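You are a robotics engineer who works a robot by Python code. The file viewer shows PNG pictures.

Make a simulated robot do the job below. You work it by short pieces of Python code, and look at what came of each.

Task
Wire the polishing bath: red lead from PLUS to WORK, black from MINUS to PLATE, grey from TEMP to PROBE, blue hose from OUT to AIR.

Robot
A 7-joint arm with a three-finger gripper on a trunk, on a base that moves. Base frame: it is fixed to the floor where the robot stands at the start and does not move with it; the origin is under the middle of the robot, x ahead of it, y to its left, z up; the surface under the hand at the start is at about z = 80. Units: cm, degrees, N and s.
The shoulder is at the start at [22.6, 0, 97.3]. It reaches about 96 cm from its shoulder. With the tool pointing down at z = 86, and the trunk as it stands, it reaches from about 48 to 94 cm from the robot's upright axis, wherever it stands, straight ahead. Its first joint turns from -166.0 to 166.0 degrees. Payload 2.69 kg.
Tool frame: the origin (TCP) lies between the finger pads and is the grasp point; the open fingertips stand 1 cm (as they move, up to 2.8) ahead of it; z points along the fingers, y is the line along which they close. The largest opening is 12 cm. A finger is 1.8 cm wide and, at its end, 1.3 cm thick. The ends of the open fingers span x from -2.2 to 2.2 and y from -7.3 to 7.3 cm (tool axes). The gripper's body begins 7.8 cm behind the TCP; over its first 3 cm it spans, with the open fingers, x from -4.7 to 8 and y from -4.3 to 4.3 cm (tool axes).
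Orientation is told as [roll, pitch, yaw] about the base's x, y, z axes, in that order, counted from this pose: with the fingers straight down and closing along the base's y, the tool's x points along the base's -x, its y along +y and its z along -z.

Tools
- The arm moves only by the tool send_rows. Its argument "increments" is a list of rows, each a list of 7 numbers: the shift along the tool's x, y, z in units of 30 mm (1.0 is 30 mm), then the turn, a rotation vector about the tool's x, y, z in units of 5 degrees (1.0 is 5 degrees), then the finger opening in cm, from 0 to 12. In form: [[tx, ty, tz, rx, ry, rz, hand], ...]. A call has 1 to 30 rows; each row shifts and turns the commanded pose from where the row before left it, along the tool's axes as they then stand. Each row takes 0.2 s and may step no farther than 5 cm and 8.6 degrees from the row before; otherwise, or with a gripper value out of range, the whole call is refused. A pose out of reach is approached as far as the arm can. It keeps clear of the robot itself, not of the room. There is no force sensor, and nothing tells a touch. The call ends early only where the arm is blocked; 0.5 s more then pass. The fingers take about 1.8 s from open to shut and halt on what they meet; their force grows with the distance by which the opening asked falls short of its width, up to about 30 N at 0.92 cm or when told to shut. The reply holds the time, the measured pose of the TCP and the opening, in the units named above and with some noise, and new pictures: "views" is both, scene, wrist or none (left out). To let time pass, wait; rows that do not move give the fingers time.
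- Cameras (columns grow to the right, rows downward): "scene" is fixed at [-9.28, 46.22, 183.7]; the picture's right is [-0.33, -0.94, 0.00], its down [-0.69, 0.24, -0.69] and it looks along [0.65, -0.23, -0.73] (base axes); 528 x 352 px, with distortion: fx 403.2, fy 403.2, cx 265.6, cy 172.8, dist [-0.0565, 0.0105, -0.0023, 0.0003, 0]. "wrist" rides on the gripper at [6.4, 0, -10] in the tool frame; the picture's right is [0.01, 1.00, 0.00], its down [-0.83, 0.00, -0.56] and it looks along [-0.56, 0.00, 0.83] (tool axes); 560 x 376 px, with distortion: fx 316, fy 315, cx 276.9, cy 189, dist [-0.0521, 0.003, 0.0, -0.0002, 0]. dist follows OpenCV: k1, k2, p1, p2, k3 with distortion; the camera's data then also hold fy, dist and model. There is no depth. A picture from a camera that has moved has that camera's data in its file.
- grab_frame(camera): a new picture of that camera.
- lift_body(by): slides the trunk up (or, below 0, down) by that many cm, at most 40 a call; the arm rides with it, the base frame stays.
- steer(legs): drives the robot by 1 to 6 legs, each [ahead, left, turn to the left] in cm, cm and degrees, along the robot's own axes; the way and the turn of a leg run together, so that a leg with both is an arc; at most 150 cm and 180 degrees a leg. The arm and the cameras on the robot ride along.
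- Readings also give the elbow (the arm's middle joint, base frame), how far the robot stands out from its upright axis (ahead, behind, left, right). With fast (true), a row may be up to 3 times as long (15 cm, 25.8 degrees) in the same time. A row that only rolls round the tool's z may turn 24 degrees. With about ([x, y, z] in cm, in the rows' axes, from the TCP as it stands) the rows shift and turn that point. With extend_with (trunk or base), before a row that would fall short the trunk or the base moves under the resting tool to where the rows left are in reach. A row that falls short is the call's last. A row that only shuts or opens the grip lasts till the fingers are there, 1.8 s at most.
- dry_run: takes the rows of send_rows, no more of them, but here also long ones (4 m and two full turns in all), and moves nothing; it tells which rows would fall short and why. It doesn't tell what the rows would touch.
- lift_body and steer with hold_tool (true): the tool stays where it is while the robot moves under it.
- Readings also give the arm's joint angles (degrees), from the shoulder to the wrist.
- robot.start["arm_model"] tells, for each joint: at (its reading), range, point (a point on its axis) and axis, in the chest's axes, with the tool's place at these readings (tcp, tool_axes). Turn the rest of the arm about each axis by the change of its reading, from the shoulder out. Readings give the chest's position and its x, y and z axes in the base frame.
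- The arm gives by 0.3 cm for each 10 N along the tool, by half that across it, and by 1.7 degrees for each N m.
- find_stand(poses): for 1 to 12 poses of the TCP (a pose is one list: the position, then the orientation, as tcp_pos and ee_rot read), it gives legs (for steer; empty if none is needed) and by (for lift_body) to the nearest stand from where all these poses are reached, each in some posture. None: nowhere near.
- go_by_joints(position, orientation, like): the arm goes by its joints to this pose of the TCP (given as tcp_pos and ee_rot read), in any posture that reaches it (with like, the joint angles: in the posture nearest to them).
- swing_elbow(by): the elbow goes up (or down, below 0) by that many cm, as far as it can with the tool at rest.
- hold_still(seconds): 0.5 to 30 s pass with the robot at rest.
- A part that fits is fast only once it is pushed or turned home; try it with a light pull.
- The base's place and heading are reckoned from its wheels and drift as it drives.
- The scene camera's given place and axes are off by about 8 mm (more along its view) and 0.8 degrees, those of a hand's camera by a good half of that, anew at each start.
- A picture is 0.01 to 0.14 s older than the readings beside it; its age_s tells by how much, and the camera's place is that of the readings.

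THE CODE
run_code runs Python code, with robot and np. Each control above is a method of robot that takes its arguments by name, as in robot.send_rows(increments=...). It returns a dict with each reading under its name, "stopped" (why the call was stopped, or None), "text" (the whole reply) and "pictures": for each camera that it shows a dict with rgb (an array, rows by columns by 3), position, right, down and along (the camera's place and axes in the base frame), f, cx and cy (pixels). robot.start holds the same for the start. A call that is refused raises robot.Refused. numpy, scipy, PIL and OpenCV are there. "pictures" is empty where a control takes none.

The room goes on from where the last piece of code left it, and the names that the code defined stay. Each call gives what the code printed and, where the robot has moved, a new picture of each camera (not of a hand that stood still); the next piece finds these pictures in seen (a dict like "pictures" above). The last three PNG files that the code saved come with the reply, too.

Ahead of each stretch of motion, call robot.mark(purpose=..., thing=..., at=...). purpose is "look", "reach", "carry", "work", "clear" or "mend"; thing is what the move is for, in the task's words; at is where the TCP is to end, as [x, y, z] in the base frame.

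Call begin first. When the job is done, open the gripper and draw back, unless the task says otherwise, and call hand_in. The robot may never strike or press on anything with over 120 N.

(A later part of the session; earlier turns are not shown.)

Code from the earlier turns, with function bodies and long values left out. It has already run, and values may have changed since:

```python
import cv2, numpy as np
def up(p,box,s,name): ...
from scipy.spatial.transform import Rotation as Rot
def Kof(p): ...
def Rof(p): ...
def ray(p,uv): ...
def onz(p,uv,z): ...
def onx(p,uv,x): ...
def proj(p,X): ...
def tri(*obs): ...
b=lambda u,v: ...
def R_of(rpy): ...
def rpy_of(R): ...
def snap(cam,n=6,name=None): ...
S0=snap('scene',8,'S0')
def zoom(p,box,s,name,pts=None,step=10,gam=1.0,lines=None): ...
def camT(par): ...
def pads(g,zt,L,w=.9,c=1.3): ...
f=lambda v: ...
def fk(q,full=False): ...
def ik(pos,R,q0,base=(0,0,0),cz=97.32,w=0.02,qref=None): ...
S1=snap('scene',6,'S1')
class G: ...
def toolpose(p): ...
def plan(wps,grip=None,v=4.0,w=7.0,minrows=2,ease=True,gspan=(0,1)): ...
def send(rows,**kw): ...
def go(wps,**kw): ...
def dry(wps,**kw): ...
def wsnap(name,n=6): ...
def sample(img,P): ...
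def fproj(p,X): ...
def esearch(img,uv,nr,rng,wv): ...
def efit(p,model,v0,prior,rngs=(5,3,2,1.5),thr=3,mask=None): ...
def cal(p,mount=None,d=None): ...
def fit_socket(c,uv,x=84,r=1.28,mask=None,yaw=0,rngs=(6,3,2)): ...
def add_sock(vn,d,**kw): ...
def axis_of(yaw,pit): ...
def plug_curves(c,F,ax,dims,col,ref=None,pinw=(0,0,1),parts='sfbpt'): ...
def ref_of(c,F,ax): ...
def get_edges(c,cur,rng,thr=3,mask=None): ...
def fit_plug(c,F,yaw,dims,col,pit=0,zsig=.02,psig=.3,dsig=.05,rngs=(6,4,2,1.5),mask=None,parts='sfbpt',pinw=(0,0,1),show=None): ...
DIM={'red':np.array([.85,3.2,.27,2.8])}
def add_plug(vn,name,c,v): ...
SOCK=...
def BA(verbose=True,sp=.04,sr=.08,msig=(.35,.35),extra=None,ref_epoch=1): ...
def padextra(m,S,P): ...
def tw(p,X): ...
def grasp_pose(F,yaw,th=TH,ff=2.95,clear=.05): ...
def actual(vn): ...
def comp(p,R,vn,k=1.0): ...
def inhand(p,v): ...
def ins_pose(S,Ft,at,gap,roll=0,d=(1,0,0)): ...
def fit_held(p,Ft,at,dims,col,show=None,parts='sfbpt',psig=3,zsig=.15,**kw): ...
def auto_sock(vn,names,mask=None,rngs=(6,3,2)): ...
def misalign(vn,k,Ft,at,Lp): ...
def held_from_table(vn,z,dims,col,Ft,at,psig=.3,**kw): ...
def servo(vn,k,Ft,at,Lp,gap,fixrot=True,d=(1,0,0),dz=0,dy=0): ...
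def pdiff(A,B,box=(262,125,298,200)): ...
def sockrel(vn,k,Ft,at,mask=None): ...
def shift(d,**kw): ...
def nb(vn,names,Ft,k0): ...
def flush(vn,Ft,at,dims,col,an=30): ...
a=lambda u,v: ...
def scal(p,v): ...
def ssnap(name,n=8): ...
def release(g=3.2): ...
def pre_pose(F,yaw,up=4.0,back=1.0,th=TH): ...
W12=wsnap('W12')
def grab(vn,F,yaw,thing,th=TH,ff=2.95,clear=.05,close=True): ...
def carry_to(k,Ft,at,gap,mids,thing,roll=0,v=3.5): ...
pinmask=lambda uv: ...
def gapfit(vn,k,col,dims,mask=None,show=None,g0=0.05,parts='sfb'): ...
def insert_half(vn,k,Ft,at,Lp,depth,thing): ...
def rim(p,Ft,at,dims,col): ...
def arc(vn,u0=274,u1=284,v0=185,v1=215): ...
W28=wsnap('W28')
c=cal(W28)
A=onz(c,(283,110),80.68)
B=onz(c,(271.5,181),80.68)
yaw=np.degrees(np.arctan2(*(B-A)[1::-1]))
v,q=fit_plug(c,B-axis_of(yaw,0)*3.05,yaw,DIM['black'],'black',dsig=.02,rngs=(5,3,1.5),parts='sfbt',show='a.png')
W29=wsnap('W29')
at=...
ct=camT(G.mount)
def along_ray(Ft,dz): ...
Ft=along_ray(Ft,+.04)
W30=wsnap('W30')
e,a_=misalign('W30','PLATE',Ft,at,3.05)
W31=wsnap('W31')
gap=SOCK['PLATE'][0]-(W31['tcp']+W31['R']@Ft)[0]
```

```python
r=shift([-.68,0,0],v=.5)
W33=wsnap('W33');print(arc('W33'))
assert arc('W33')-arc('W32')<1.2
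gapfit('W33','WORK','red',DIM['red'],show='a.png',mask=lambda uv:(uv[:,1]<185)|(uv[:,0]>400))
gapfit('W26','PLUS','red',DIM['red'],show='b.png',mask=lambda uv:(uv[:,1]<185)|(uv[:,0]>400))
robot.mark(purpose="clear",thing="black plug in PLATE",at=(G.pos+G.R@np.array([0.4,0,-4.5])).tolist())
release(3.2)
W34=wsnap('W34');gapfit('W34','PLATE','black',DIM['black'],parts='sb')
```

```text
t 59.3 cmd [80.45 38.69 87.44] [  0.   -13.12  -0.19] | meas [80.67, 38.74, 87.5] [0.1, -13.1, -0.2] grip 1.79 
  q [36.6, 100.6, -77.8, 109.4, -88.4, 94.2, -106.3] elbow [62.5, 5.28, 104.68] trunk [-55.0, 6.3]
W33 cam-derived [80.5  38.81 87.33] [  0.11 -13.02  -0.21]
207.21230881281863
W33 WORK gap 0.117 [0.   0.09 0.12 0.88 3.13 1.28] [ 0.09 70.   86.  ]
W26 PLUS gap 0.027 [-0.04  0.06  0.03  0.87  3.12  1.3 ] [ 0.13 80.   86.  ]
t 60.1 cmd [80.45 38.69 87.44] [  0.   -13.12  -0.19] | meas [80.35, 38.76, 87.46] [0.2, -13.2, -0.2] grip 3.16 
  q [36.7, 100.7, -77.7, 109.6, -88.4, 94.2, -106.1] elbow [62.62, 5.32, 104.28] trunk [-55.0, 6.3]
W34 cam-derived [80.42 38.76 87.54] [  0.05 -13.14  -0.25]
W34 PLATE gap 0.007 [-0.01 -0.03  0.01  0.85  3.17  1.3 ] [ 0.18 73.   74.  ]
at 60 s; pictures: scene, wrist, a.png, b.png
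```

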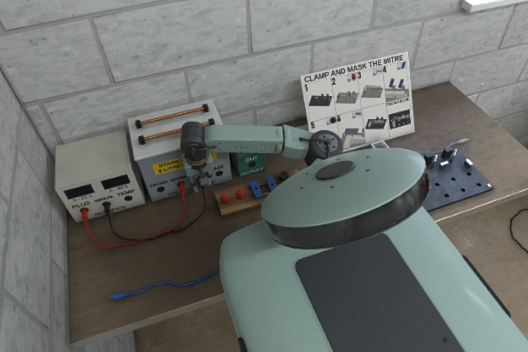

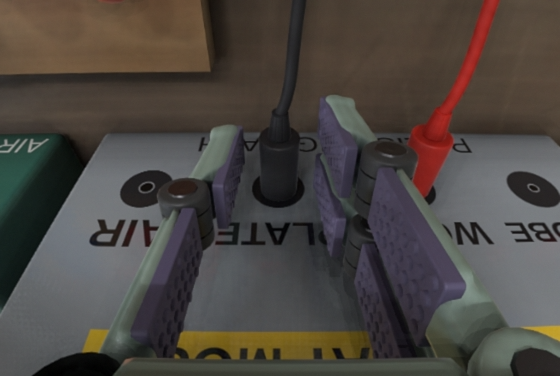

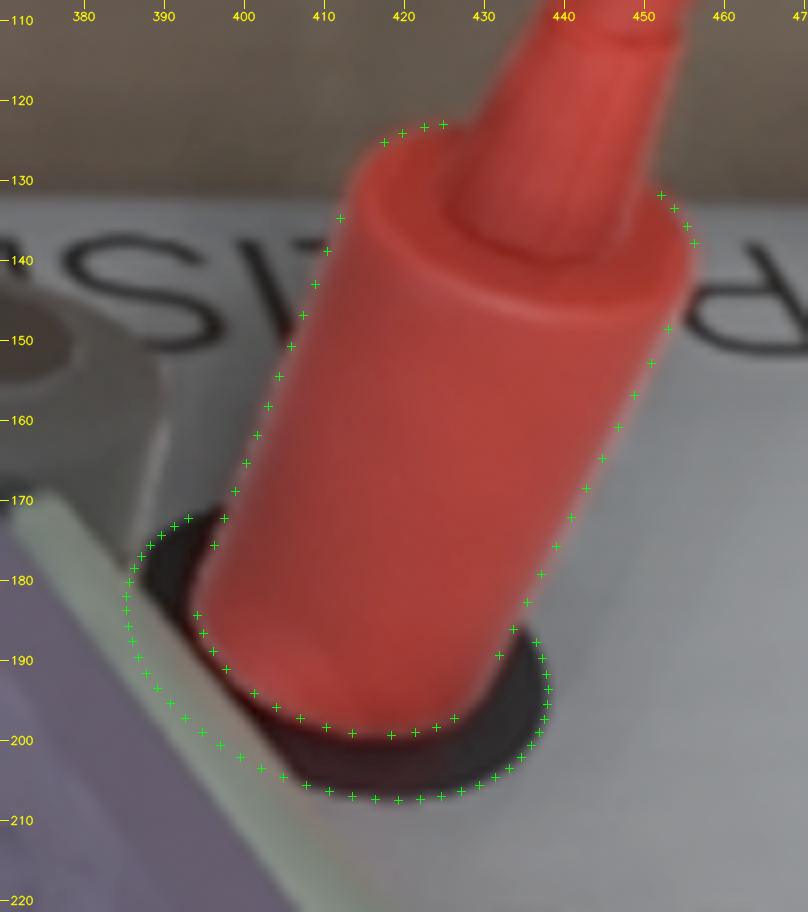

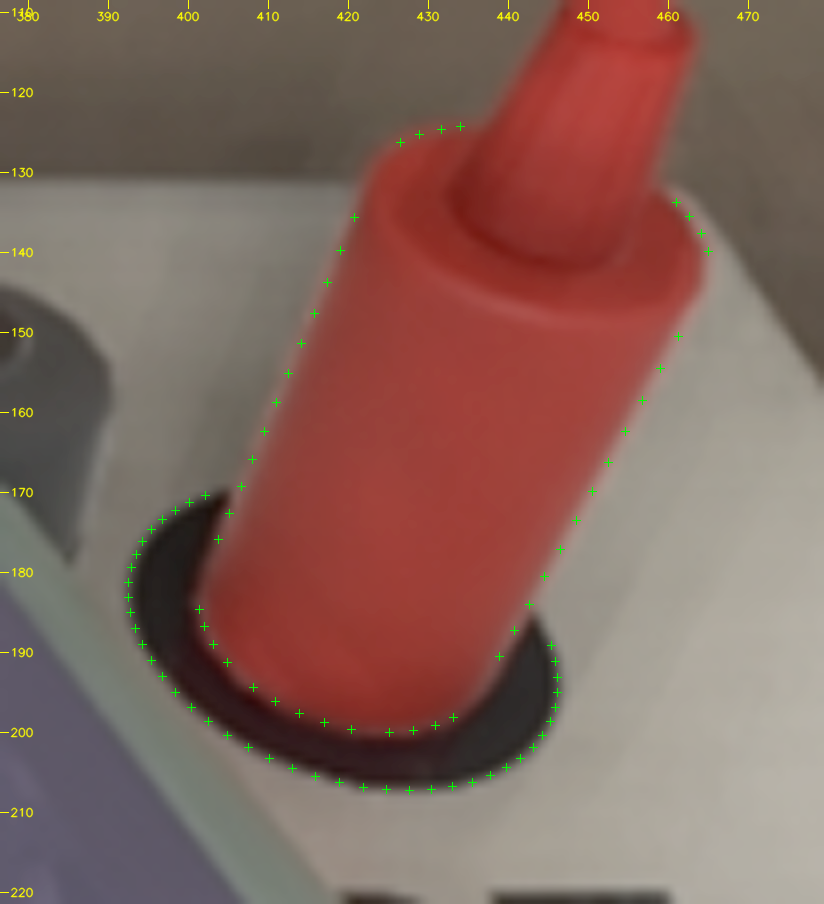

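```python
tgt=np.array([SOCK['WORK'][0]-.11-3.05,SOCK['WORK'][1],87.1]);pc,Rc=comp(tgt,R_of([0,-13,0]),'W34')
robot.mark(purpose="mend",thing="red plug in WORK, press home",at=tgt.tolist())
rows,poses=plan([(G.pos+[-.5,.3,2.6],G.R),(pc+[-.5,-.3,3.0],Rc),(pc,Rc)],v=2.2)
print(np.array([p for p,_ in poses]))
r=send(rows+[[0,0,0,0,0,0,3.2],[0,0,0,0,0,0,0]])
W35=wsnap('W35');Fr_,ar_=fit_held(W35,np.array([-2.4,0,2.95]),np.array([-.974,0,.225]),DIM['red'],'red',parts='sfb',zsig=.02,psig=.3);flush('W35',Fr_,ar_,DIM['red'],'red')
r=shift([.62,0,0],v=.5)
W36=wsnap('W36');flush('W36',Fr_,ar_,DIM['red'],'red');print(arc('W35'),arc('W36'))
zoom(W36,(220,100,340,260),7,'b.png',gam=.6)
```

```text
[[80.18 38.75 88.84]
 [79.95 39.05 90.04]
 [79.97 41.08 90.04]
 [80.02 43.92 90.04]
 [80.12 45.06 89.85]
 [80.39 45.23 88.19]
 [80.57 45.26 87.04]]
t 62.6 cmd [80.57 45.26 87.04] [ -0.13 -12.95   0.03] | meas [80.48, 45.28, 87.09] [-0.1, -13.0, 0.3] grip 1.79 
  q [26.8, 102.1, -80.6, 104.1, -88.7, 93.4, -102.3] elbow [65.18, 10.91, 105.47] trunk [-55.0, 6.3]
W35 cam-derived [80.59 45.4  87.02] [ -0.08 -12.88   0.28]
held [ 3.07 -0.03 -2.33 -0.23  0.85  0.89  3.13  0.32  3.06] (np.float64(0.13863138943084372), 45, 45)
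W35 plug face 0.003 disc 0.132 gap 0.129
t 63.4 cmd [81.19 45.26 87.04] [ -0.13 -12.95   0.03] | meas [80.76, 45.34, 87.19] [-0.3, -12.3, 0.3] grip 1.79 
  q [26.4, 102.0, -80.7, 103.1, -88.2, 93.8, -102.9] elbow [65.12, 11.06, 105.36] trunk [-55.0, 6.3]
W36 cam-derived [80.64 45.38 87.05] [ -0.3  -12.33   0.29]
W36 plug face 0.0 disc 0.01 gap 0.01
212.20996978851963 210.56270627062707
at 63 s; pictures: scene, wrist, b.png
```

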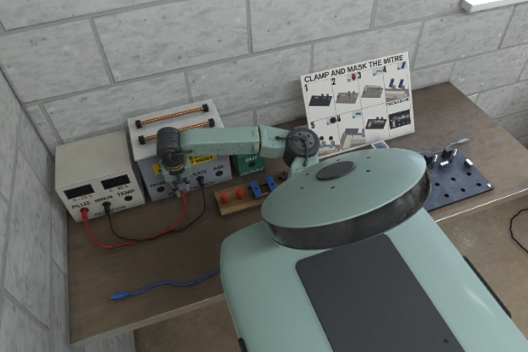

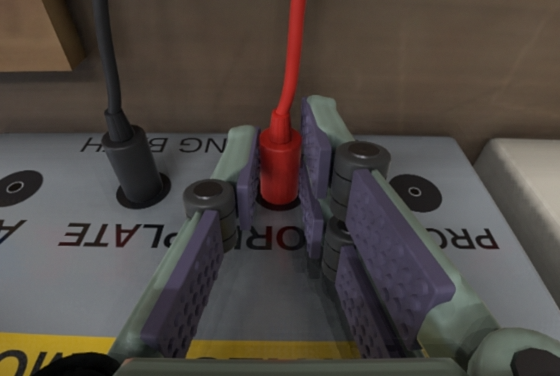

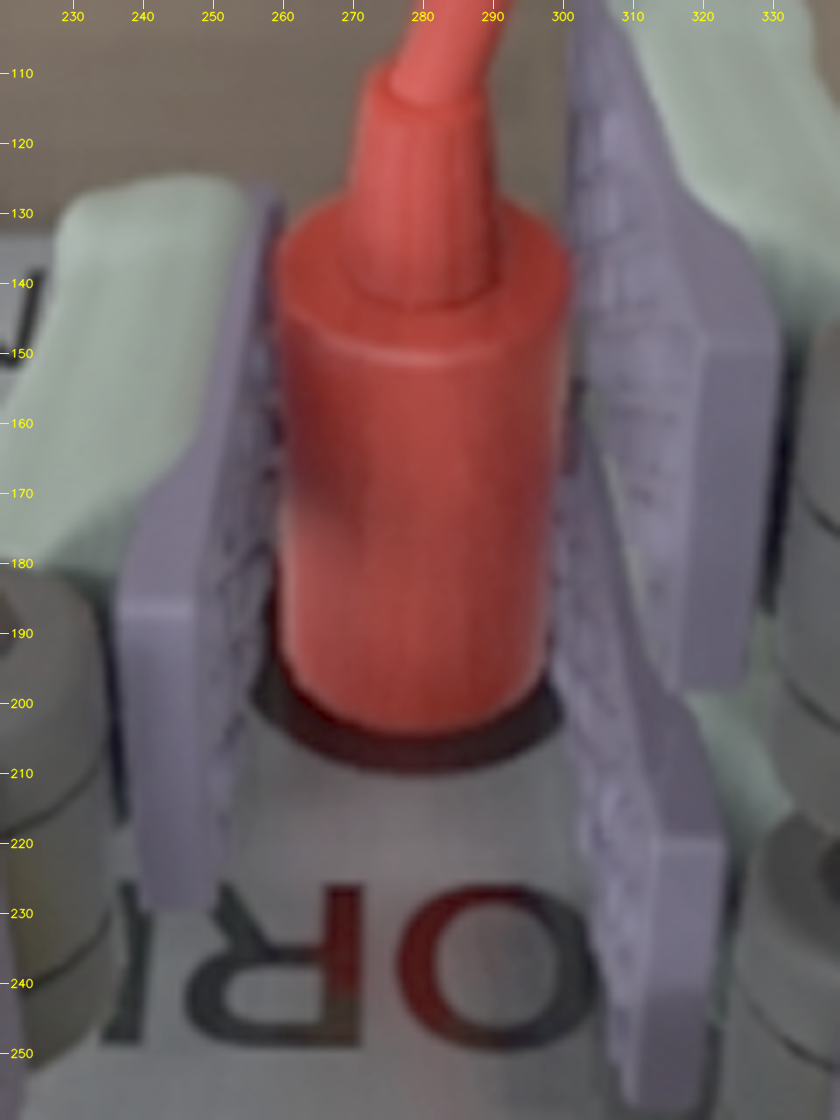

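```python
print('band',tri((cal(W12),(14,277)),(cal(W28),(29,246)),(cal(W29),(40,285))))
print('collar',tri((cal(W12),(34,240)),(cal(W28),(49,208)),(cal(W29),(62,245))))
S0c=scal(S0,G.sv);S1c=scal(S1,G.sv)
zoom(S0,(330,120,500,230),8,'a.png',gam=.7);zoom(ssnap('S6'),(330,100,528,300),7,'b.png',gam=.7)
zoom(W29,(0,160,160,376),5,'c.png',gam=.8)
for uv in [(468,139),(459,141.5),(445,148.5),(430,152),(415,152.5),(400,162),(392,165.5),(385,143),(394,158)]: print(uv,onz(S0c,uv,80.3))
print('mitre',[onz(S0c,uv,83.8) for uv in [(311.5,208),(328,237),(339.5,235),(328,214),(364,203),(362,193)]])
print('jig',[onz(S0c,uv,81) for uv in [(394,169),(459,149)]],onz(S1c,(493,187),81),onz(S0c,(415,214),81))
```

```text
band (array([22.92, 11.87, 74.28]), [0.15, 0.16, 0.3])
collar (array([22.97, 12.13, 68.15]), [0.08, 0.11, 0.03])
(468, 139) [ 71.46 -60.99  80.3 ]
(459, 141.5) [ 71.54 -56.92  80.3 ]
(445, 148.5) [ 70.25 -49.66  80.3 ]
(430, 152) [ 70.67 -43.4   80.3 ]
(415, 152.5) [ 72.41 -38.13  80.3 ]
(400, 162) [ 70.19 -30.39  80.3 ]
(392, 165.5) [ 69.7  -26.81  80.3 ]
(385, 143) [ 80.74 -30.56  80.3 ]
(394, 158) [ 72.7  -29.47  80.3 ]
mitre [array([59.98,  8.7 , 83.8 ]), array([48.39,  8.52, 83.8 ]), array([47.83,  5.06, 83.8 ]), array([56.04,  4.91, 83.8 ]), array([55.95, -7.5 , 83.8 ]), array([59.82, -8.89, 83.8 ])]
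jig [array([ 67.45, -26.08,  81.  ]), array([ 67.66, -53.66,  81.  ])] [ 48.33 -52.72  81.  ] [ 48.11 -21.87  81.  ]
at 63 s; pictures: a.png, b.png, c.png
```

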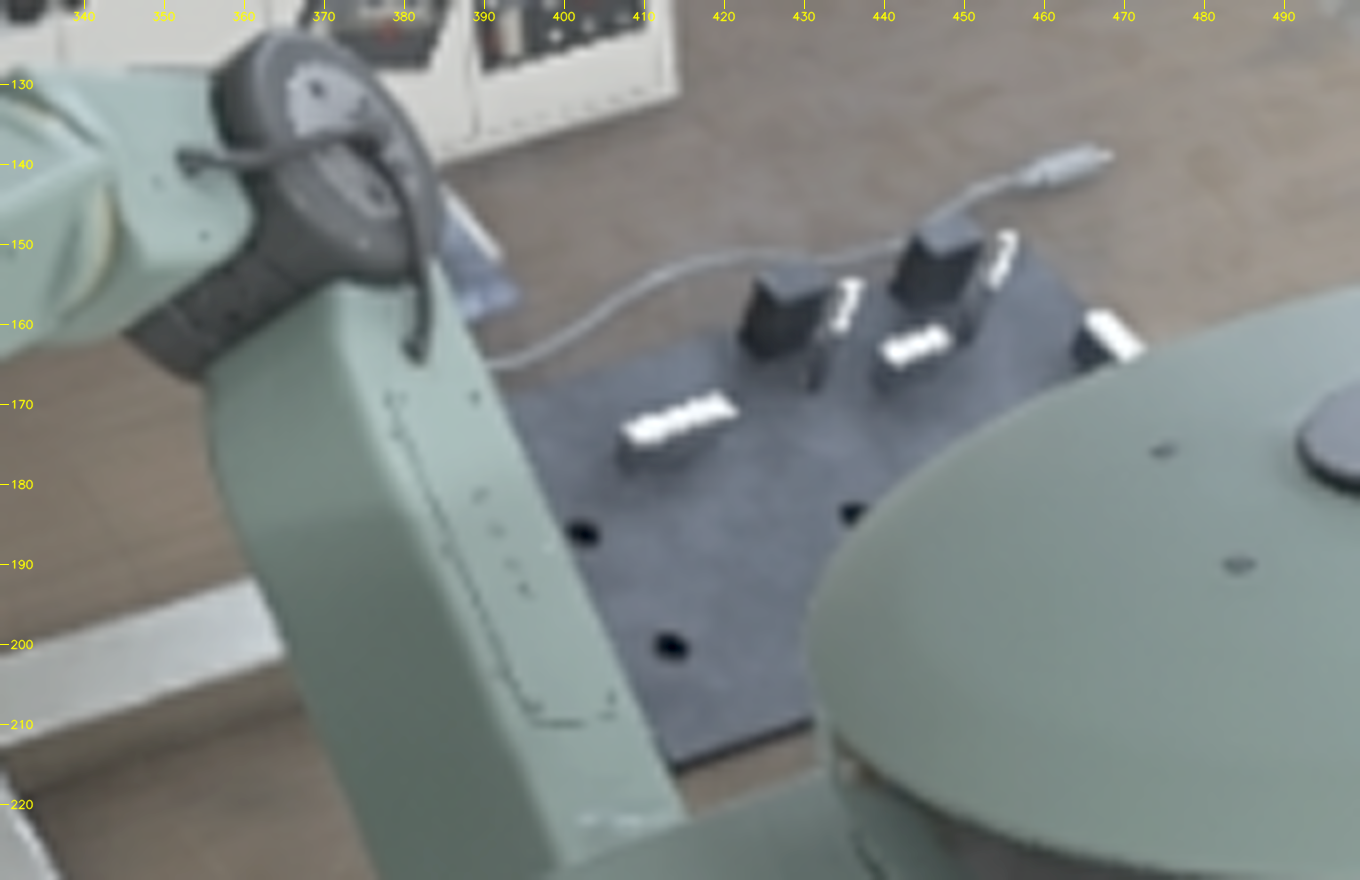

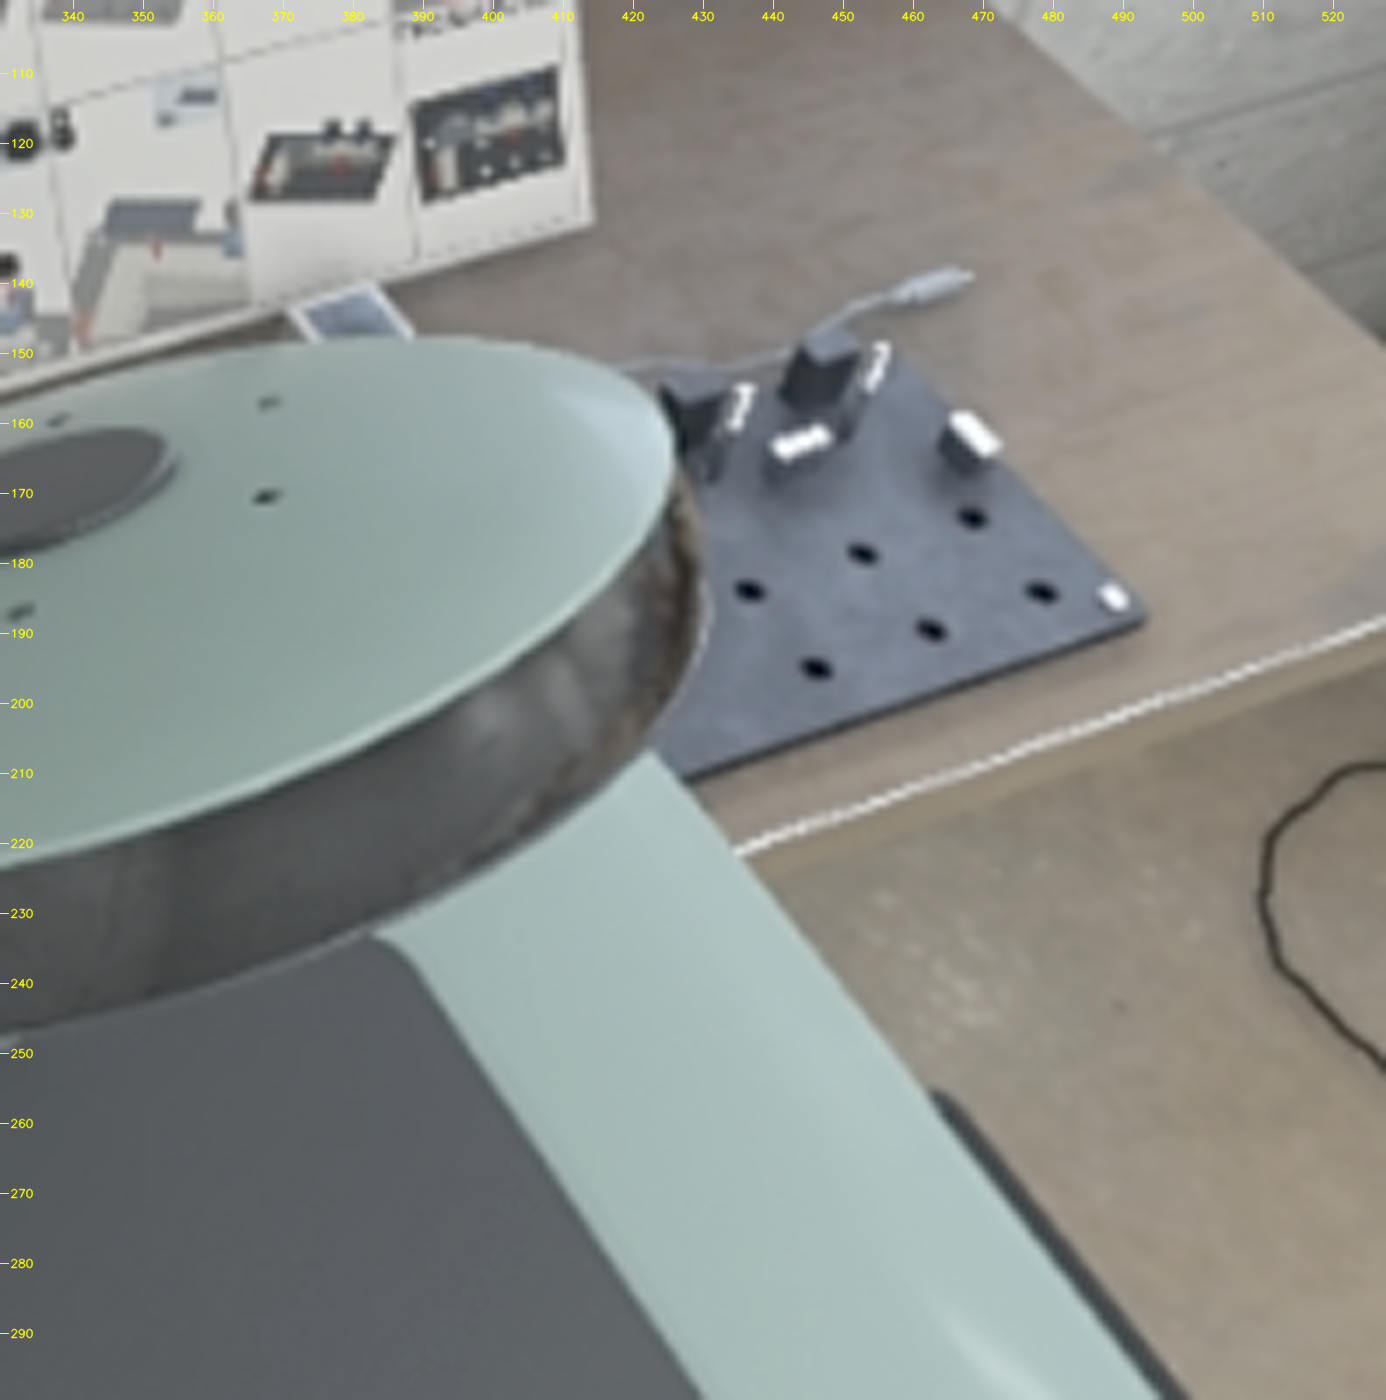

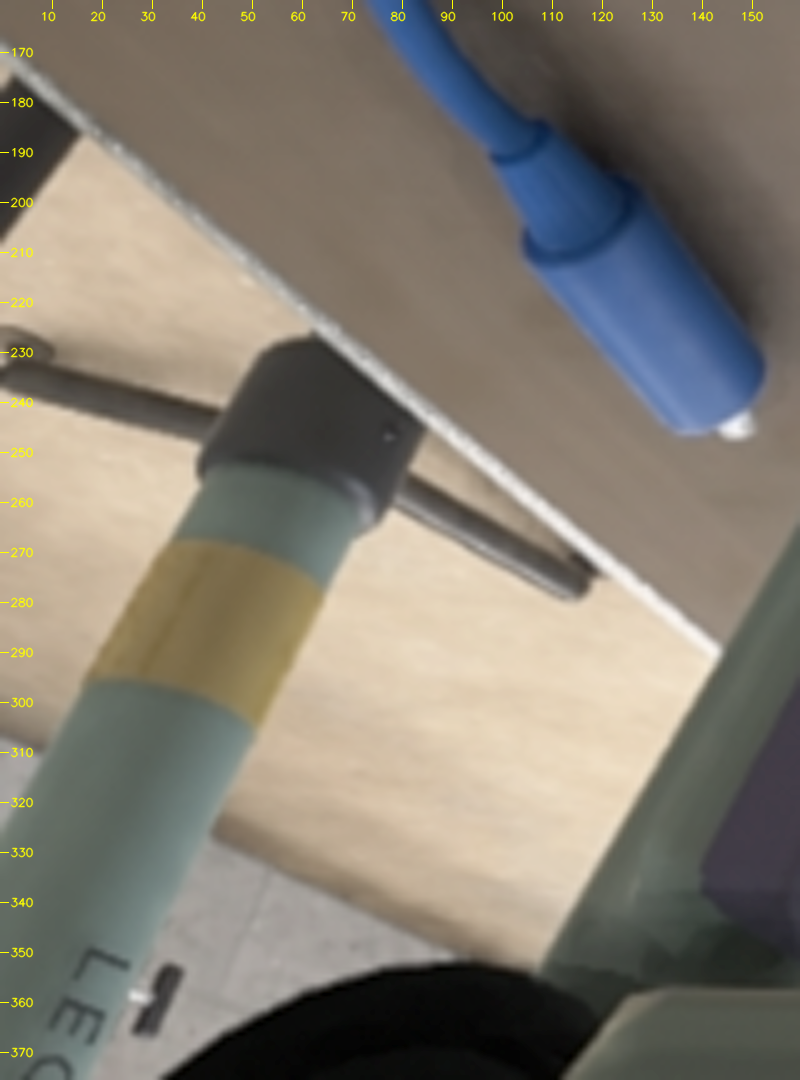

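```python
robot.mark(purpose="clear",thing="red plug in WORK",at=(G.pos+G.R@np.array([0.4,0,-4.5])).tolist())
d=G.R.T@np.array([-.52,0,0])/3
send([[*d,0,0,0,0],[0,0,0,0,0,0,0],[0,0,0,0,0,0,2.8]])
up1=(G.pos+G.R@np.array([0.4,0,-4.5]),G.R)
wps=[up1,([72,32,98],[0,-13,-45]),([68,12,100],[0,-13,-95]),([67,-4,99],[0,-13,-135])]
dry(wps,v=4.3,w=7.8)
q=np.array(G.last['joint angles'])
for p,o in wps[1:]+[([68,-13,96],[0,-13,-185]),([69,-19,92],[0,-13,-235]),([70,-20,83],[0,-13,-270])]:
    q,e,el=ik(p,R_of(o),q,(9.55,23.6,0));print(p,o,np.round(q),round(e,2),np.round(el))
robot.mark(purpose="reach",thing="grey lead, near plug",at=[70,-20,83.2])
r=go(wps,v=4.3,w=7.8)
W37=wsnap('W37');zoom(W37,(0,0,560,376),2.5,'b.png',step=20)
```

```text
t 64.3 cmd [80.67 45.26 87.04] [ -0.13 -12.95   0.03] | meas [80.74, 45.35, 87.16] [-0.1, -12.8, 0.1] grip 2.78 
  q [26.6, 102.1, -80.7, 103.8, -88.6, 93.5, -102.4] elbow [65.1, 11.14, 105.29] trunk [-55.0, 6.3]
20 every row is in reach
[72, 32, 98] [0, -13, -45] [ 47. 114. -67. 115. -69. 105. -62.] 0.0 [ 57.   2. 113.]
[68, 12, 100] [0, -13, -95] [ 77. 117. -64. 114. -63. 109. -41.] 0.0 [ 42.  -6. 115.]
[67, -4, 99] [0, -13, -135] [ 89. 117. -75. 100. -66. 110. -29.] 0.0 [ 36.  -8. 115.]
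[68, -13, 96] [0, -13, -185] [ 86. 116. -87.  81. -64. 109.   2.] 0.0 [ 38.  -8. 113.]
[69, -19, 92] [0, -13, -235] [ 84. 112. -94.  67. -60. 105.  39.] 0.0 [ 39.  -9. 111.]
[70, -20, 83] [0, -13, -270] [ 88. 103. -94.  72. -64.  94.  73.] 0.0 [ 37. -11. 105.]
t 68.8 cmd [67. -4. 99.] [   0.  -13. -135.] | meas [66.98, -4.03, 99.13] [0.0, -12.9, -135.0] grip 2.79 
  q [87.2, 111.9, -70.5, 100.1, -70.4, 115.4, -27.2] elbow [37.15, -9.1, 111.69] trunk [-55.0, 6.3]
W37 cam-derived [67.07 -4.09 98.9 ] [   0.02  -12.82 -135.03]
at 69 s; pictures: scene, wrist, b.png
```

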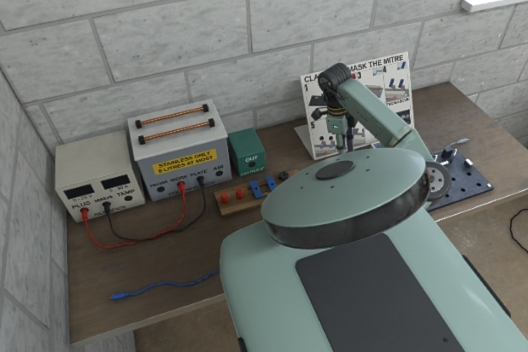

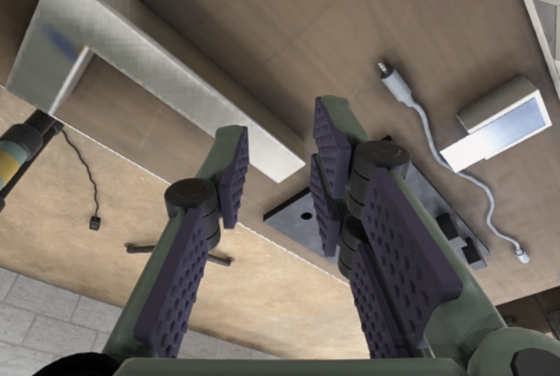

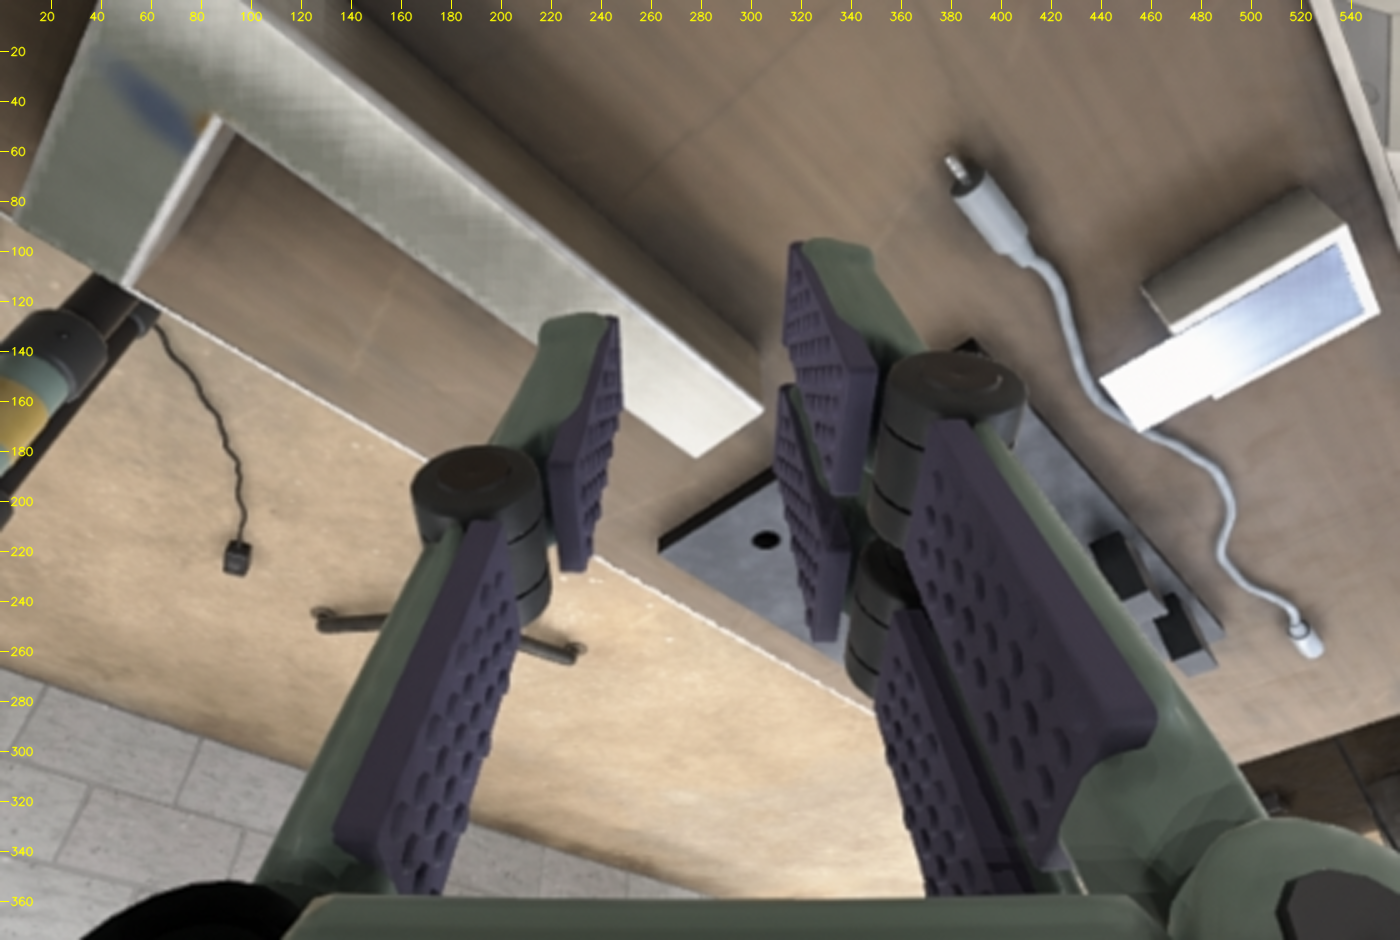

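```python
c=cal(W37)
zoom(W37,(360,45,440,125),11,'a.png',gam=.8)
for n,uv,z in [('tip',(378.5,62.5),80.45),('f',(386,73),80.45),('b',(404,96),80.45),('sr',(411,104),80.45),('c',(424,120),80),('c',(435,158),80),('c',(460,175),80),('c',(491,200),80),('c',(488,222),80),('c',(516,242),80),('far',(525,259),80.45),
  ('mask bl',(457,115),79.8),('mask br',(522,74),79.8),('jig',(389,135),79.8),('jig2',(489,255),80.8),('mitre end',(304,141),79.8),('card',(530,15),79.8),('card',(558,95),79.8)]:
    print(n,onz(c,uv,z))
o=onz(c,(522,74),79.8);print('mask top',onx(c,(538,89),o[0]));zt=onx(c,(538,89),o[0])[2]
print([onz(c,uv,zt) for uv in [(440,151),(455,172),(551,125),(538,89)]])
```

```text
tip [ 70.47 -13.    80.45]
f [ 70.43 -14.31  80.45]
b [ 70.46 -17.54  80.45]
sr [ 70.53 -18.8   80.45]
c [ 70.56 -21.81  80.  ]
c [ 69.11 -27.6   80.  ]
c [ 70.14 -32.4   80.  ]
c [ 71.38 -40.07  80.  ]
c [ 69.42 -44.88  80.  ]
c [ 70.94 -53.74  80.  ]
far [ 70.63 -59.71  80.45]
mask bl [ 73.33 -23.8   79.8 ]
mask br [ 79.77 -23.65  79.8 ]
jig [ 66.91 -21.15  79.8 ]
jig2 [ 66.65 -52.94  80.8 ]
mitre end [ 59.82 -15.37  79.8 ]
card [ 81.89 -18.47  79.8 ]
card [ 81.88 -28.63  79.8 ]
mask top [ 79.77 -23.81  82.37]
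[array([ 70.21, -24.49,  82.37]), array([ 70.13, -28.57,  82.37]), array([ 79.72, -29.06,  82.37]), array([ 79.77, -23.81,  82.37])]
at 69 s; pictures: a.png
```

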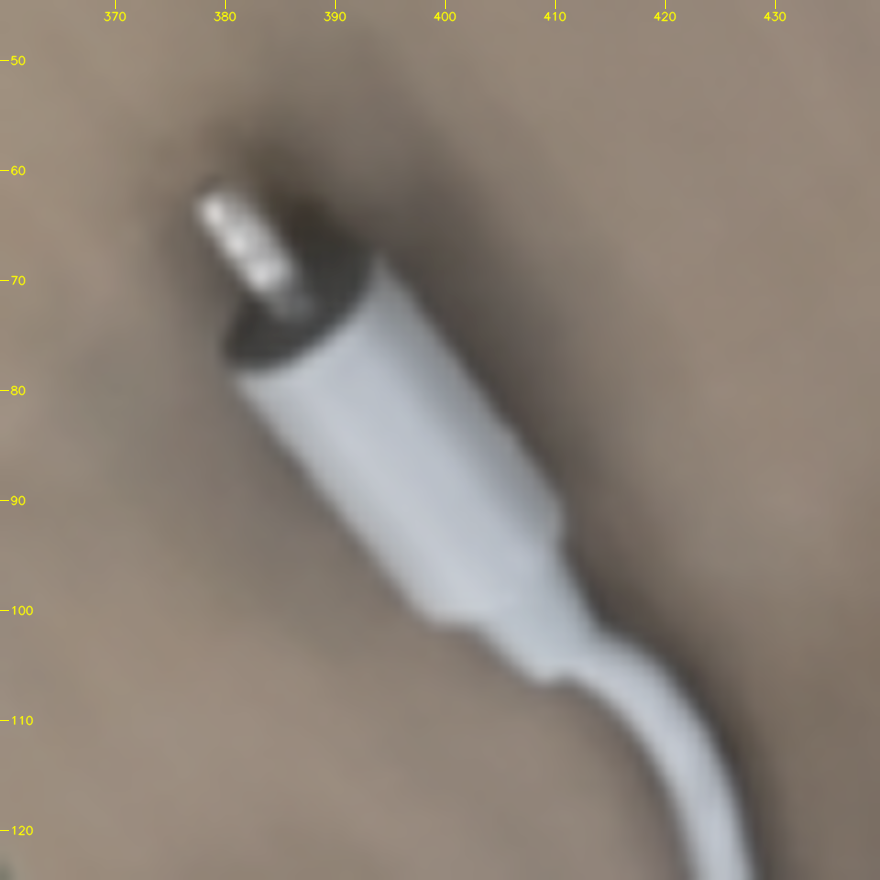

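```python
Fg=np.array([70.43,-14.3,80.5]);pp,pR=pre_pose(Fg,90,up=3.6)
wps=[([68.2,-11,95.5],[0,-9,-185]),([69.7,-16.3,91],[0,-12,-235]),(pp,pR)]
rows,_=plan(wps,v=4.3,w=7.8);t=robot.dry_run(increments=rows)['text'];print(len(rows),t)
assert 'every row' in t
r=send(rows)
W38=wsnap('W38');c=cal(W38)
DIM['grey']=np.array([.72,3.15,.18,1.45])
v,q=fit_plug(c,Fg,90,DIM['grey'],'grey',dsig=.1,rngs=(7,4,2,1.5),show='a.png');print(v,q)
```

```text
19 every row is in reach
t 73.0 cmd [ 70.43 -18.25  86.77] [  0. -13.  90.] | meas [70.58, -18.36, 86.61] [-0.1, -13.3, 90.1] grip 2.79 
  q [88.3, 105.8, -92.2, 73.0, -61.3, 95.9, 75.5] elbow [36.67, -10.69, 106.92] trunk [-55.0, 6.3]
W38 cam-derived [ 70.52 -18.24  86.52] [ -0.14 -13.33  90.11]
Traceback (most recent call last):
  File "code48", line 9, in <module>
    v,q=fit_plug(c,Fg,90,DIM['grey'],'grey',dsig=.1,rngs=(7,4,2,1.5),show='a.png');print(v,q)
        ~~~~~~~~^^^^^^^^^^^^^^^^^^^^^^^^^^^^^^^^^^^^^^^^^^^^^^^^^^^^^^^^^^^^^^^^^^
  File "code11", line 43, in fit_plug
    v,ob,q=efit(c,model,[*F,yaw,pit,*dims],lambda v:np.r_[(v[2]-F[2])/zsig,(v[4]-pit)/psig,(v[5:9]-dims)/dsig],rngs,mask=mask)
           ~~~~^^^^^^^^^^^^^^^^^^^^^^^^^^^^^^^^^^^^^^^^^^^^^^^^^^^^^^^^^^^^^^^^^^^^^^^^^^^^^^^^^^^^^^^^^^^^^^^^^^^^^^^^^^^^^^^
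  File "code10", line 24, in efit
    s=least_squares(lambda v:np.r_[((fproj(p,model(v)[0])-ob)*nr).sum(1)[m]/.3,prior(v)],v,loss='soft_l1');v=s.x
  File "code10", line 24, in <lambda>
    s=least_squares(lambda v:np.r_[((fproj(p,model(v)[0])-ob)*nr).sum(1)[m]/.3,prior(v)],v,loss='soft_l1');v=s.x
                                     ~~~~~~~~~~~~~~~~~~~~^~~
ValueError: operands could not be broadcast together with shapes (61,2) (66,2)
at 73 s; pictures: scene, wrist
```

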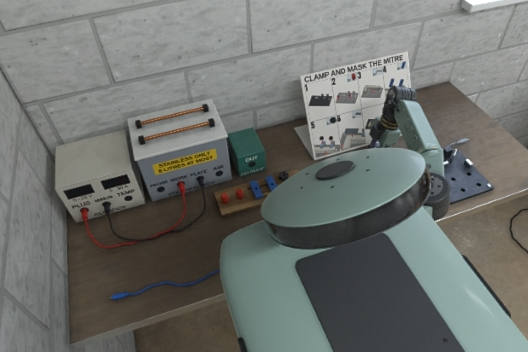

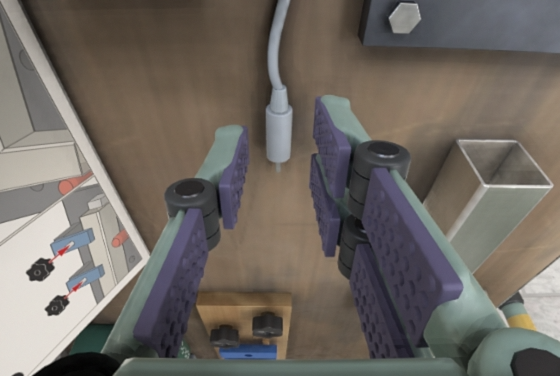

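```python
v,q=fit_plug(c,Fg,90,DIM['grey'],'grey',dsig=.1,rngs=(7,4,2,1.5),show='a.png',parts='sfb');print(v,q)
c7=cal(W37);v7,q=fit_plug(c7,Fg,90,DIM['grey'],'grey',dsig=.1,rngs=(3,2,1.5),show='b.png',parts='sb');print(v7,q)
print(tri((c,fproj(c,v[:3]-axis_of(v[3],0)*v[6])[0]),(c7,fproj(c7,v7[:3]-axis_of(v7[3],0)*v7[6])[0])))
```

```text
[ 70.6  -14.3   80.5   90.05   0.01   0.7    3.11   0.18   1.45] (np.float64(0.08521074786553039), 45, 45)
[ 70.51 -14.24  80.5   89.93   0.02   0.7    3.15   0.18   1.45] (np.float64(0.06886713505923064), 32, 32)
(array([ 70.55, -17.4 ,  80.49]), [0.05, 0.05])
at 73 s; pictures: a.png, b.png
```

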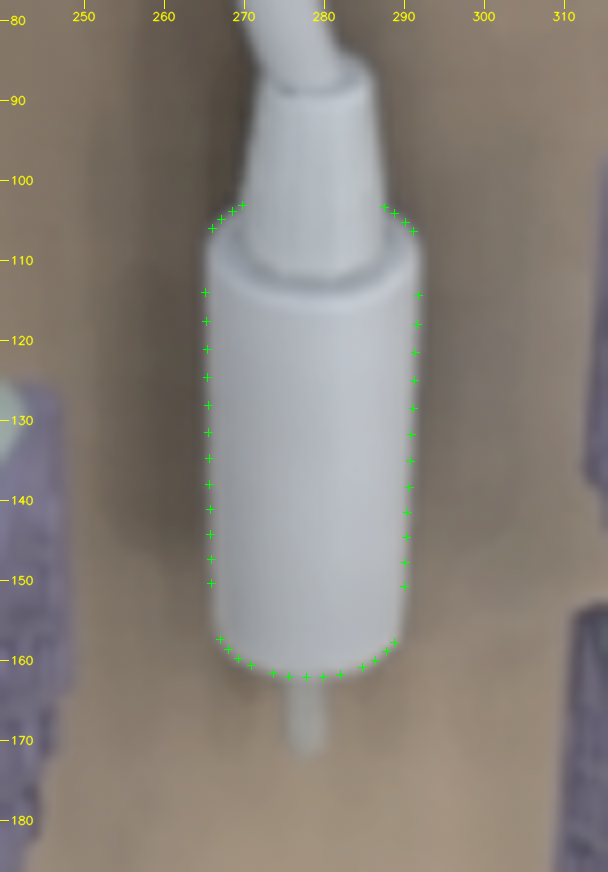

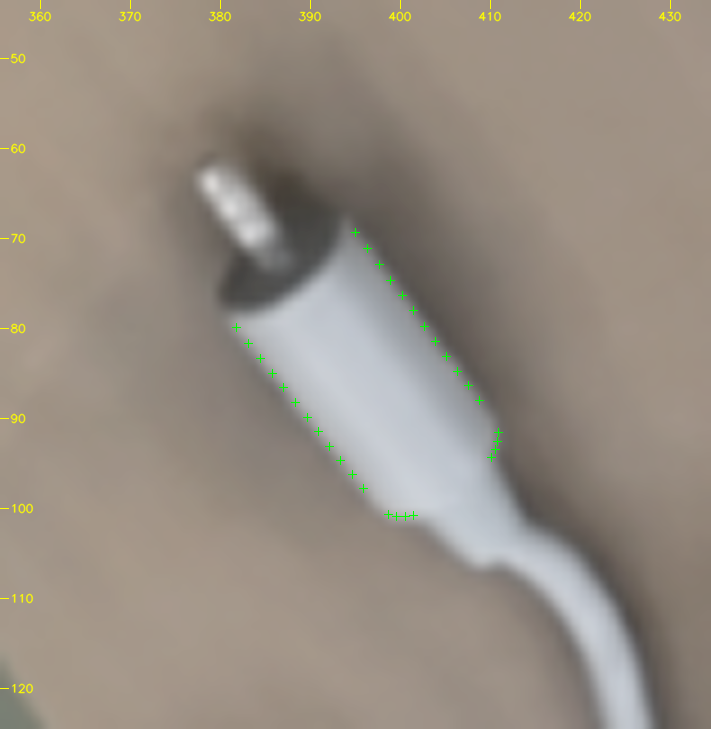

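```python
DIM['grey']=np.array([.70,3.12,.175,1.4])
gp,gR=grasp_pose(v[:3],v[3],ff=2.95,clear=0.0);print(gp)
robot.mark(purpose="reach",thing="grey lead, near plug",at=gp.tolist())
r=go([comp(gp,gR,'W38',.6)],v=2.0,grip=2.3)
W39=wsnap('W39')
Ft,at=held_from_table('W39',80.49,DIM['grey'],'grey',W39['R'].T@(v[:3]-W39['tcp']),np.array([-.974,0,.226]),show='b.png',parts='sfb');print(Ft,at,'ff',(R_of([0,-13,0])@Ft))
F_,a_=fit_held(W39,Ft,at,DIM['grey'],'grey',parts='sfb',zsig=.3,psig=.3)
```

```text
[ 70.61 -17.25  83.12]
t 74.7 cmd [ 70.54 -17.22  83.25] [  0.07 -12.81  89.99] | meas [70.68, -17.07, 83.18] [-0.1, -13.1, 90.0] grip 2.28 
  q [89.3, 103.8, -93.8, 77.4, -63.1, 92.1, 77.6] elbow [36.34, -11.17, 105.69] trunk [-55.0, 6.3]
W39 cam-derived [ 70.66 -17.22  83.12] [ -0.11 -12.93  89.99]
[ 70.68 -14.28  80.49  89.84  -0.05   0.7    3.1    0.17   1.4 ] (np.float64(0.08849966850654986), 45, 45)
[-2.2  -0.01  3.24] [-0.97 -0.    0.23] ff [ 2.87 -0.01 -2.66]
held [ 2.9  -0.01 -2.69 -0.14 -0.2   0.7   3.12  0.17  1.4 ] (np.float64(0.09473227907591189), 45, 45)
at 75 s; pictures: scene, wrist, b.png
```

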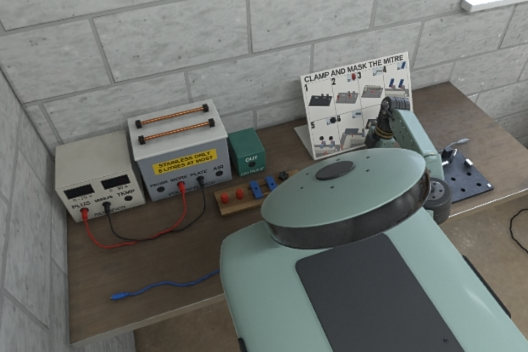

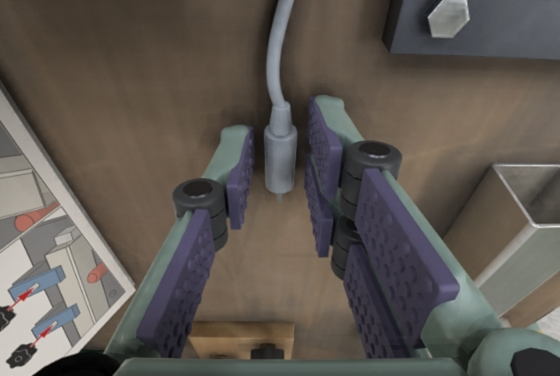

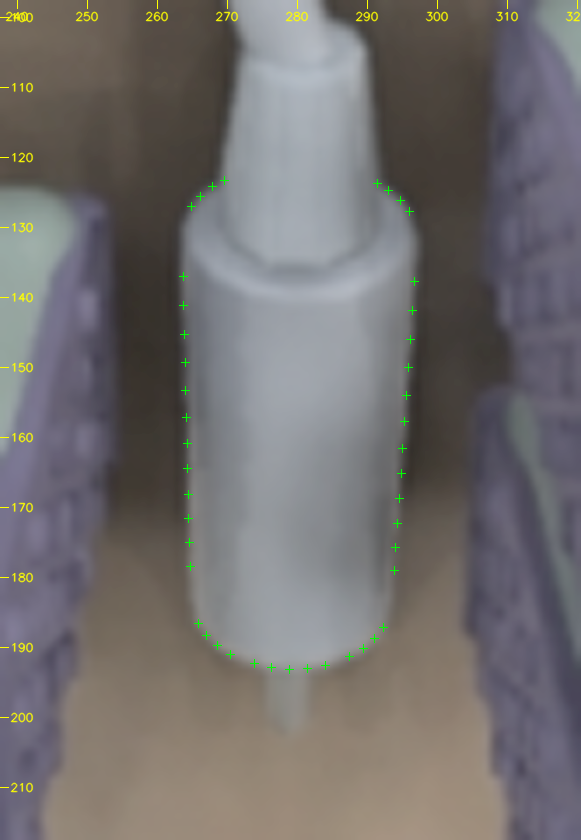

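```python
d=G.R.T@np.array([0,-.05,-.07])/3
r=send([[*d,0,0,0,2.3],[0,0,0,0,0,0,0]])
W40=wsnap('W40')
Ft,at=held_from_table('W40',80.49,DIM['grey'],'grey',Ft,at,show='b.png',parts='sfb');print(Ft,at,'ff',(R_of([0,-13,0])@Ft))
F_,a_=fit_held(W40,Ft,at,DIM['grey'],'grey',parts='sfb',zsig=.3,psig=3)
zoom(W40,(220,90,340,230),7,'a.png',gam=.8)
```

```text
t 75.7 cmd [ 70.54 -17.27  83.18] [  0.07 -12.81  89.99] | meas [70.74, -17.17, 83.17] [0.2, -12.7, 90.0] grip 1.34 
  q [89.0, 103.8, -94.0, 77.3, -63.2, 92.1, 77.8] elbow [36.34, -11.16, 105.52] trunk [-55.0, 6.3]
W40 cam-derived [ 70.71 -17.26  83.05] [  0.18 -12.69  89.93]
[ 70.75 -14.29  80.49  89.23   0.08   0.68   3.16   0.17   1.4 ] (np.float64(0.20046832250242613), 39, 45)
[-2.28 -0.03  3.2 ] [-0.98 -0.01  0.22] ff [ 2.94 -0.03 -2.6 ]
held [ 3.17 -0.03 -2.77 -1.25  5.85  0.7   3.12  0.17  1.4 ] (np.float64(0.1608656354825218), 41, 45)
at 76 s; pictures: scene, wrist, b.png, a.png
```

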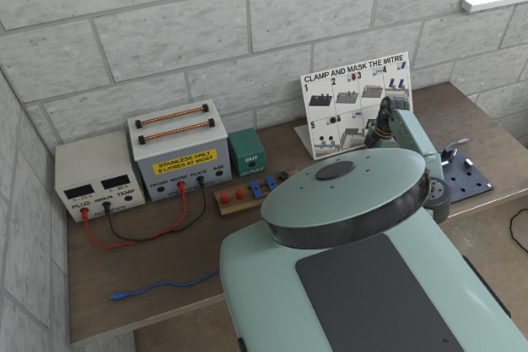

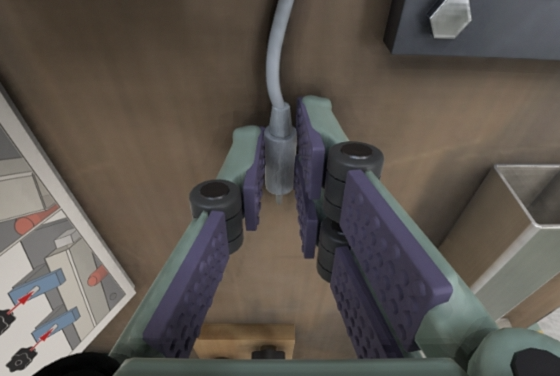

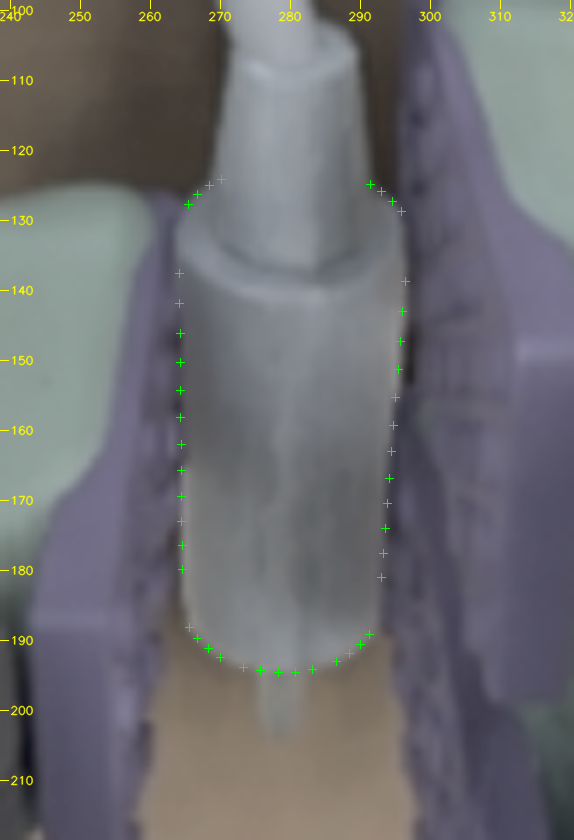

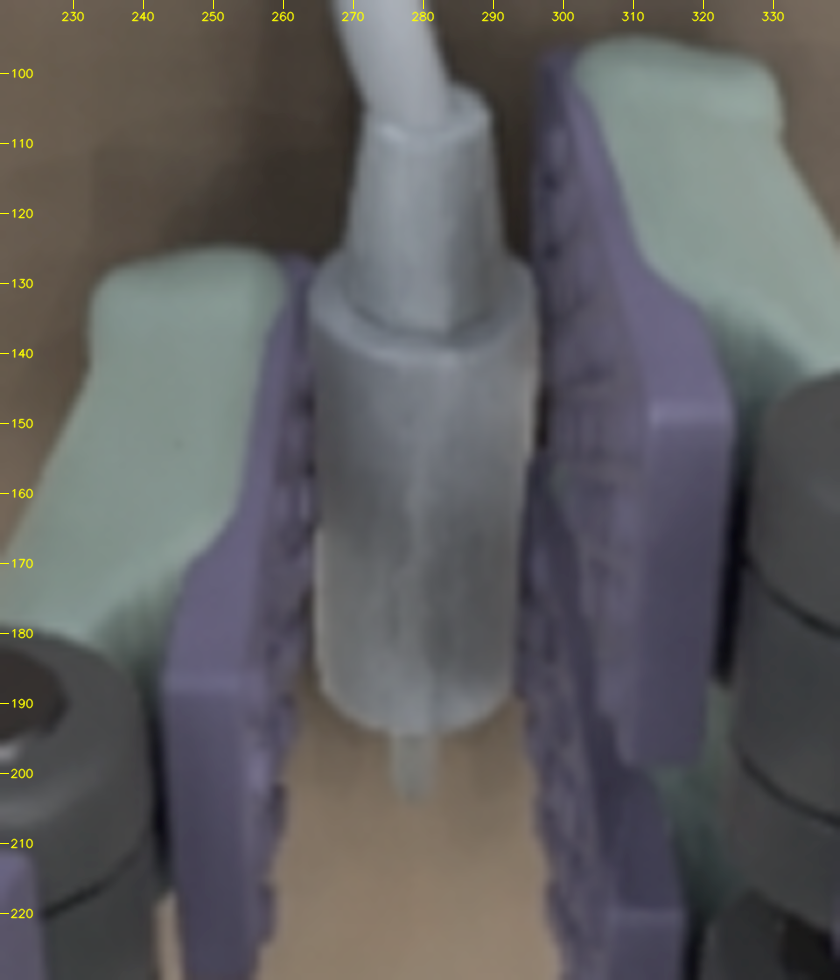

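```python
def Rl(yaw,th,lean,ld=0):
    ax=np.array([np.sin(np.radians(ld)),-np.cos(np.radians(ld)),0])
    return Rot.from_rotvec(ax*np.radians(lean)).as_matrix()@R_of([0,-th,yaw])
wpsA=[([68.4,-10,85.4],Rl(95,13,0)),([66.3,2,91],Rl(100,12,2)),([63,16,98],Rl(130,8,8)),([60,24,100],Rl(180,5,15)),([61.5,28,100],Rl(225,6,13)),([64,31,100],Rl(255,8,10))]
q=np.array(G.last['joint angles'])
for p,R in wpsA+[([69.7,42,99],Rl(312,10,5)),([72.5,54,95],Rl(345,13,0)),([78,62.6,87.5],Rl(360,13,0))]:
    q,e,el=ik(p,R,q,(9.55,23.6,0));print(p,np.round(q),round(e,2),np.round(el),'pin',R@at)
rowsA,posesA=plan(wpsA,v=4.2,w=8.0);print(len(rowsA),robot.dry_run(increments=rowsA[:30])['text'])
```

```text
[68.4, -10, 85.4] [ 94. 104. -87.  93. -63.  94.  85.] 0.0 [ 33. -12. 106.] pin [-0.07  1.    0.01]
[66.3, 2, 91] [ 96. 105. -74. 112. -59.  95. 100.] 0.0 [ 32. -11. 107.] pin [-0.16  0.99 -0.02]
[63, 16, 98] [ 88. 108. -57. 125. -53.  98.  97.] 0.0 [ 37. -10. 110.] pin [-0.61  0.77 -0.17]
[60, 24, 100] [ 77. 111. -46. 133. -53. 100.  69.] 0.0 [ 42.  -8. 112.] pin [-0.92  0.01 -0.38]
[61.5, 28, 100] [ 64. 113. -50. 130. -56. 104.  32.] 0.0 [ 49.  -4. 114.] pin [-0.67 -0.69 -0.27]
[64, 31, 100] [ 54. 115. -56. 124. -59. 107.   6.] 0.0 [ 53.  -0. 115.] pin [-0.25 -0.96 -0.13]
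[69.7, 42, 99] [ 31. 115. -67. 112. -70. 107. -46.] 0.0 [ 61.  10. 114.] pin [ 0.66 -0.75  0.01]
[72.5, 54, 95] [ 12. 111. -77. 100. -79. 102. -75.] 0.0 [ 65.  20. 111.] pin [ 0.96 -0.27  0.01]
[78, 62.6, 87.5] [  0. 105. -86.  85. -89.  94. -95.] 0.0 [ 67.  27. 107.] pin [ 1.   -0.01  0.01]
27 every row is in reach
at 76 s; pictures: scene, wrist
```

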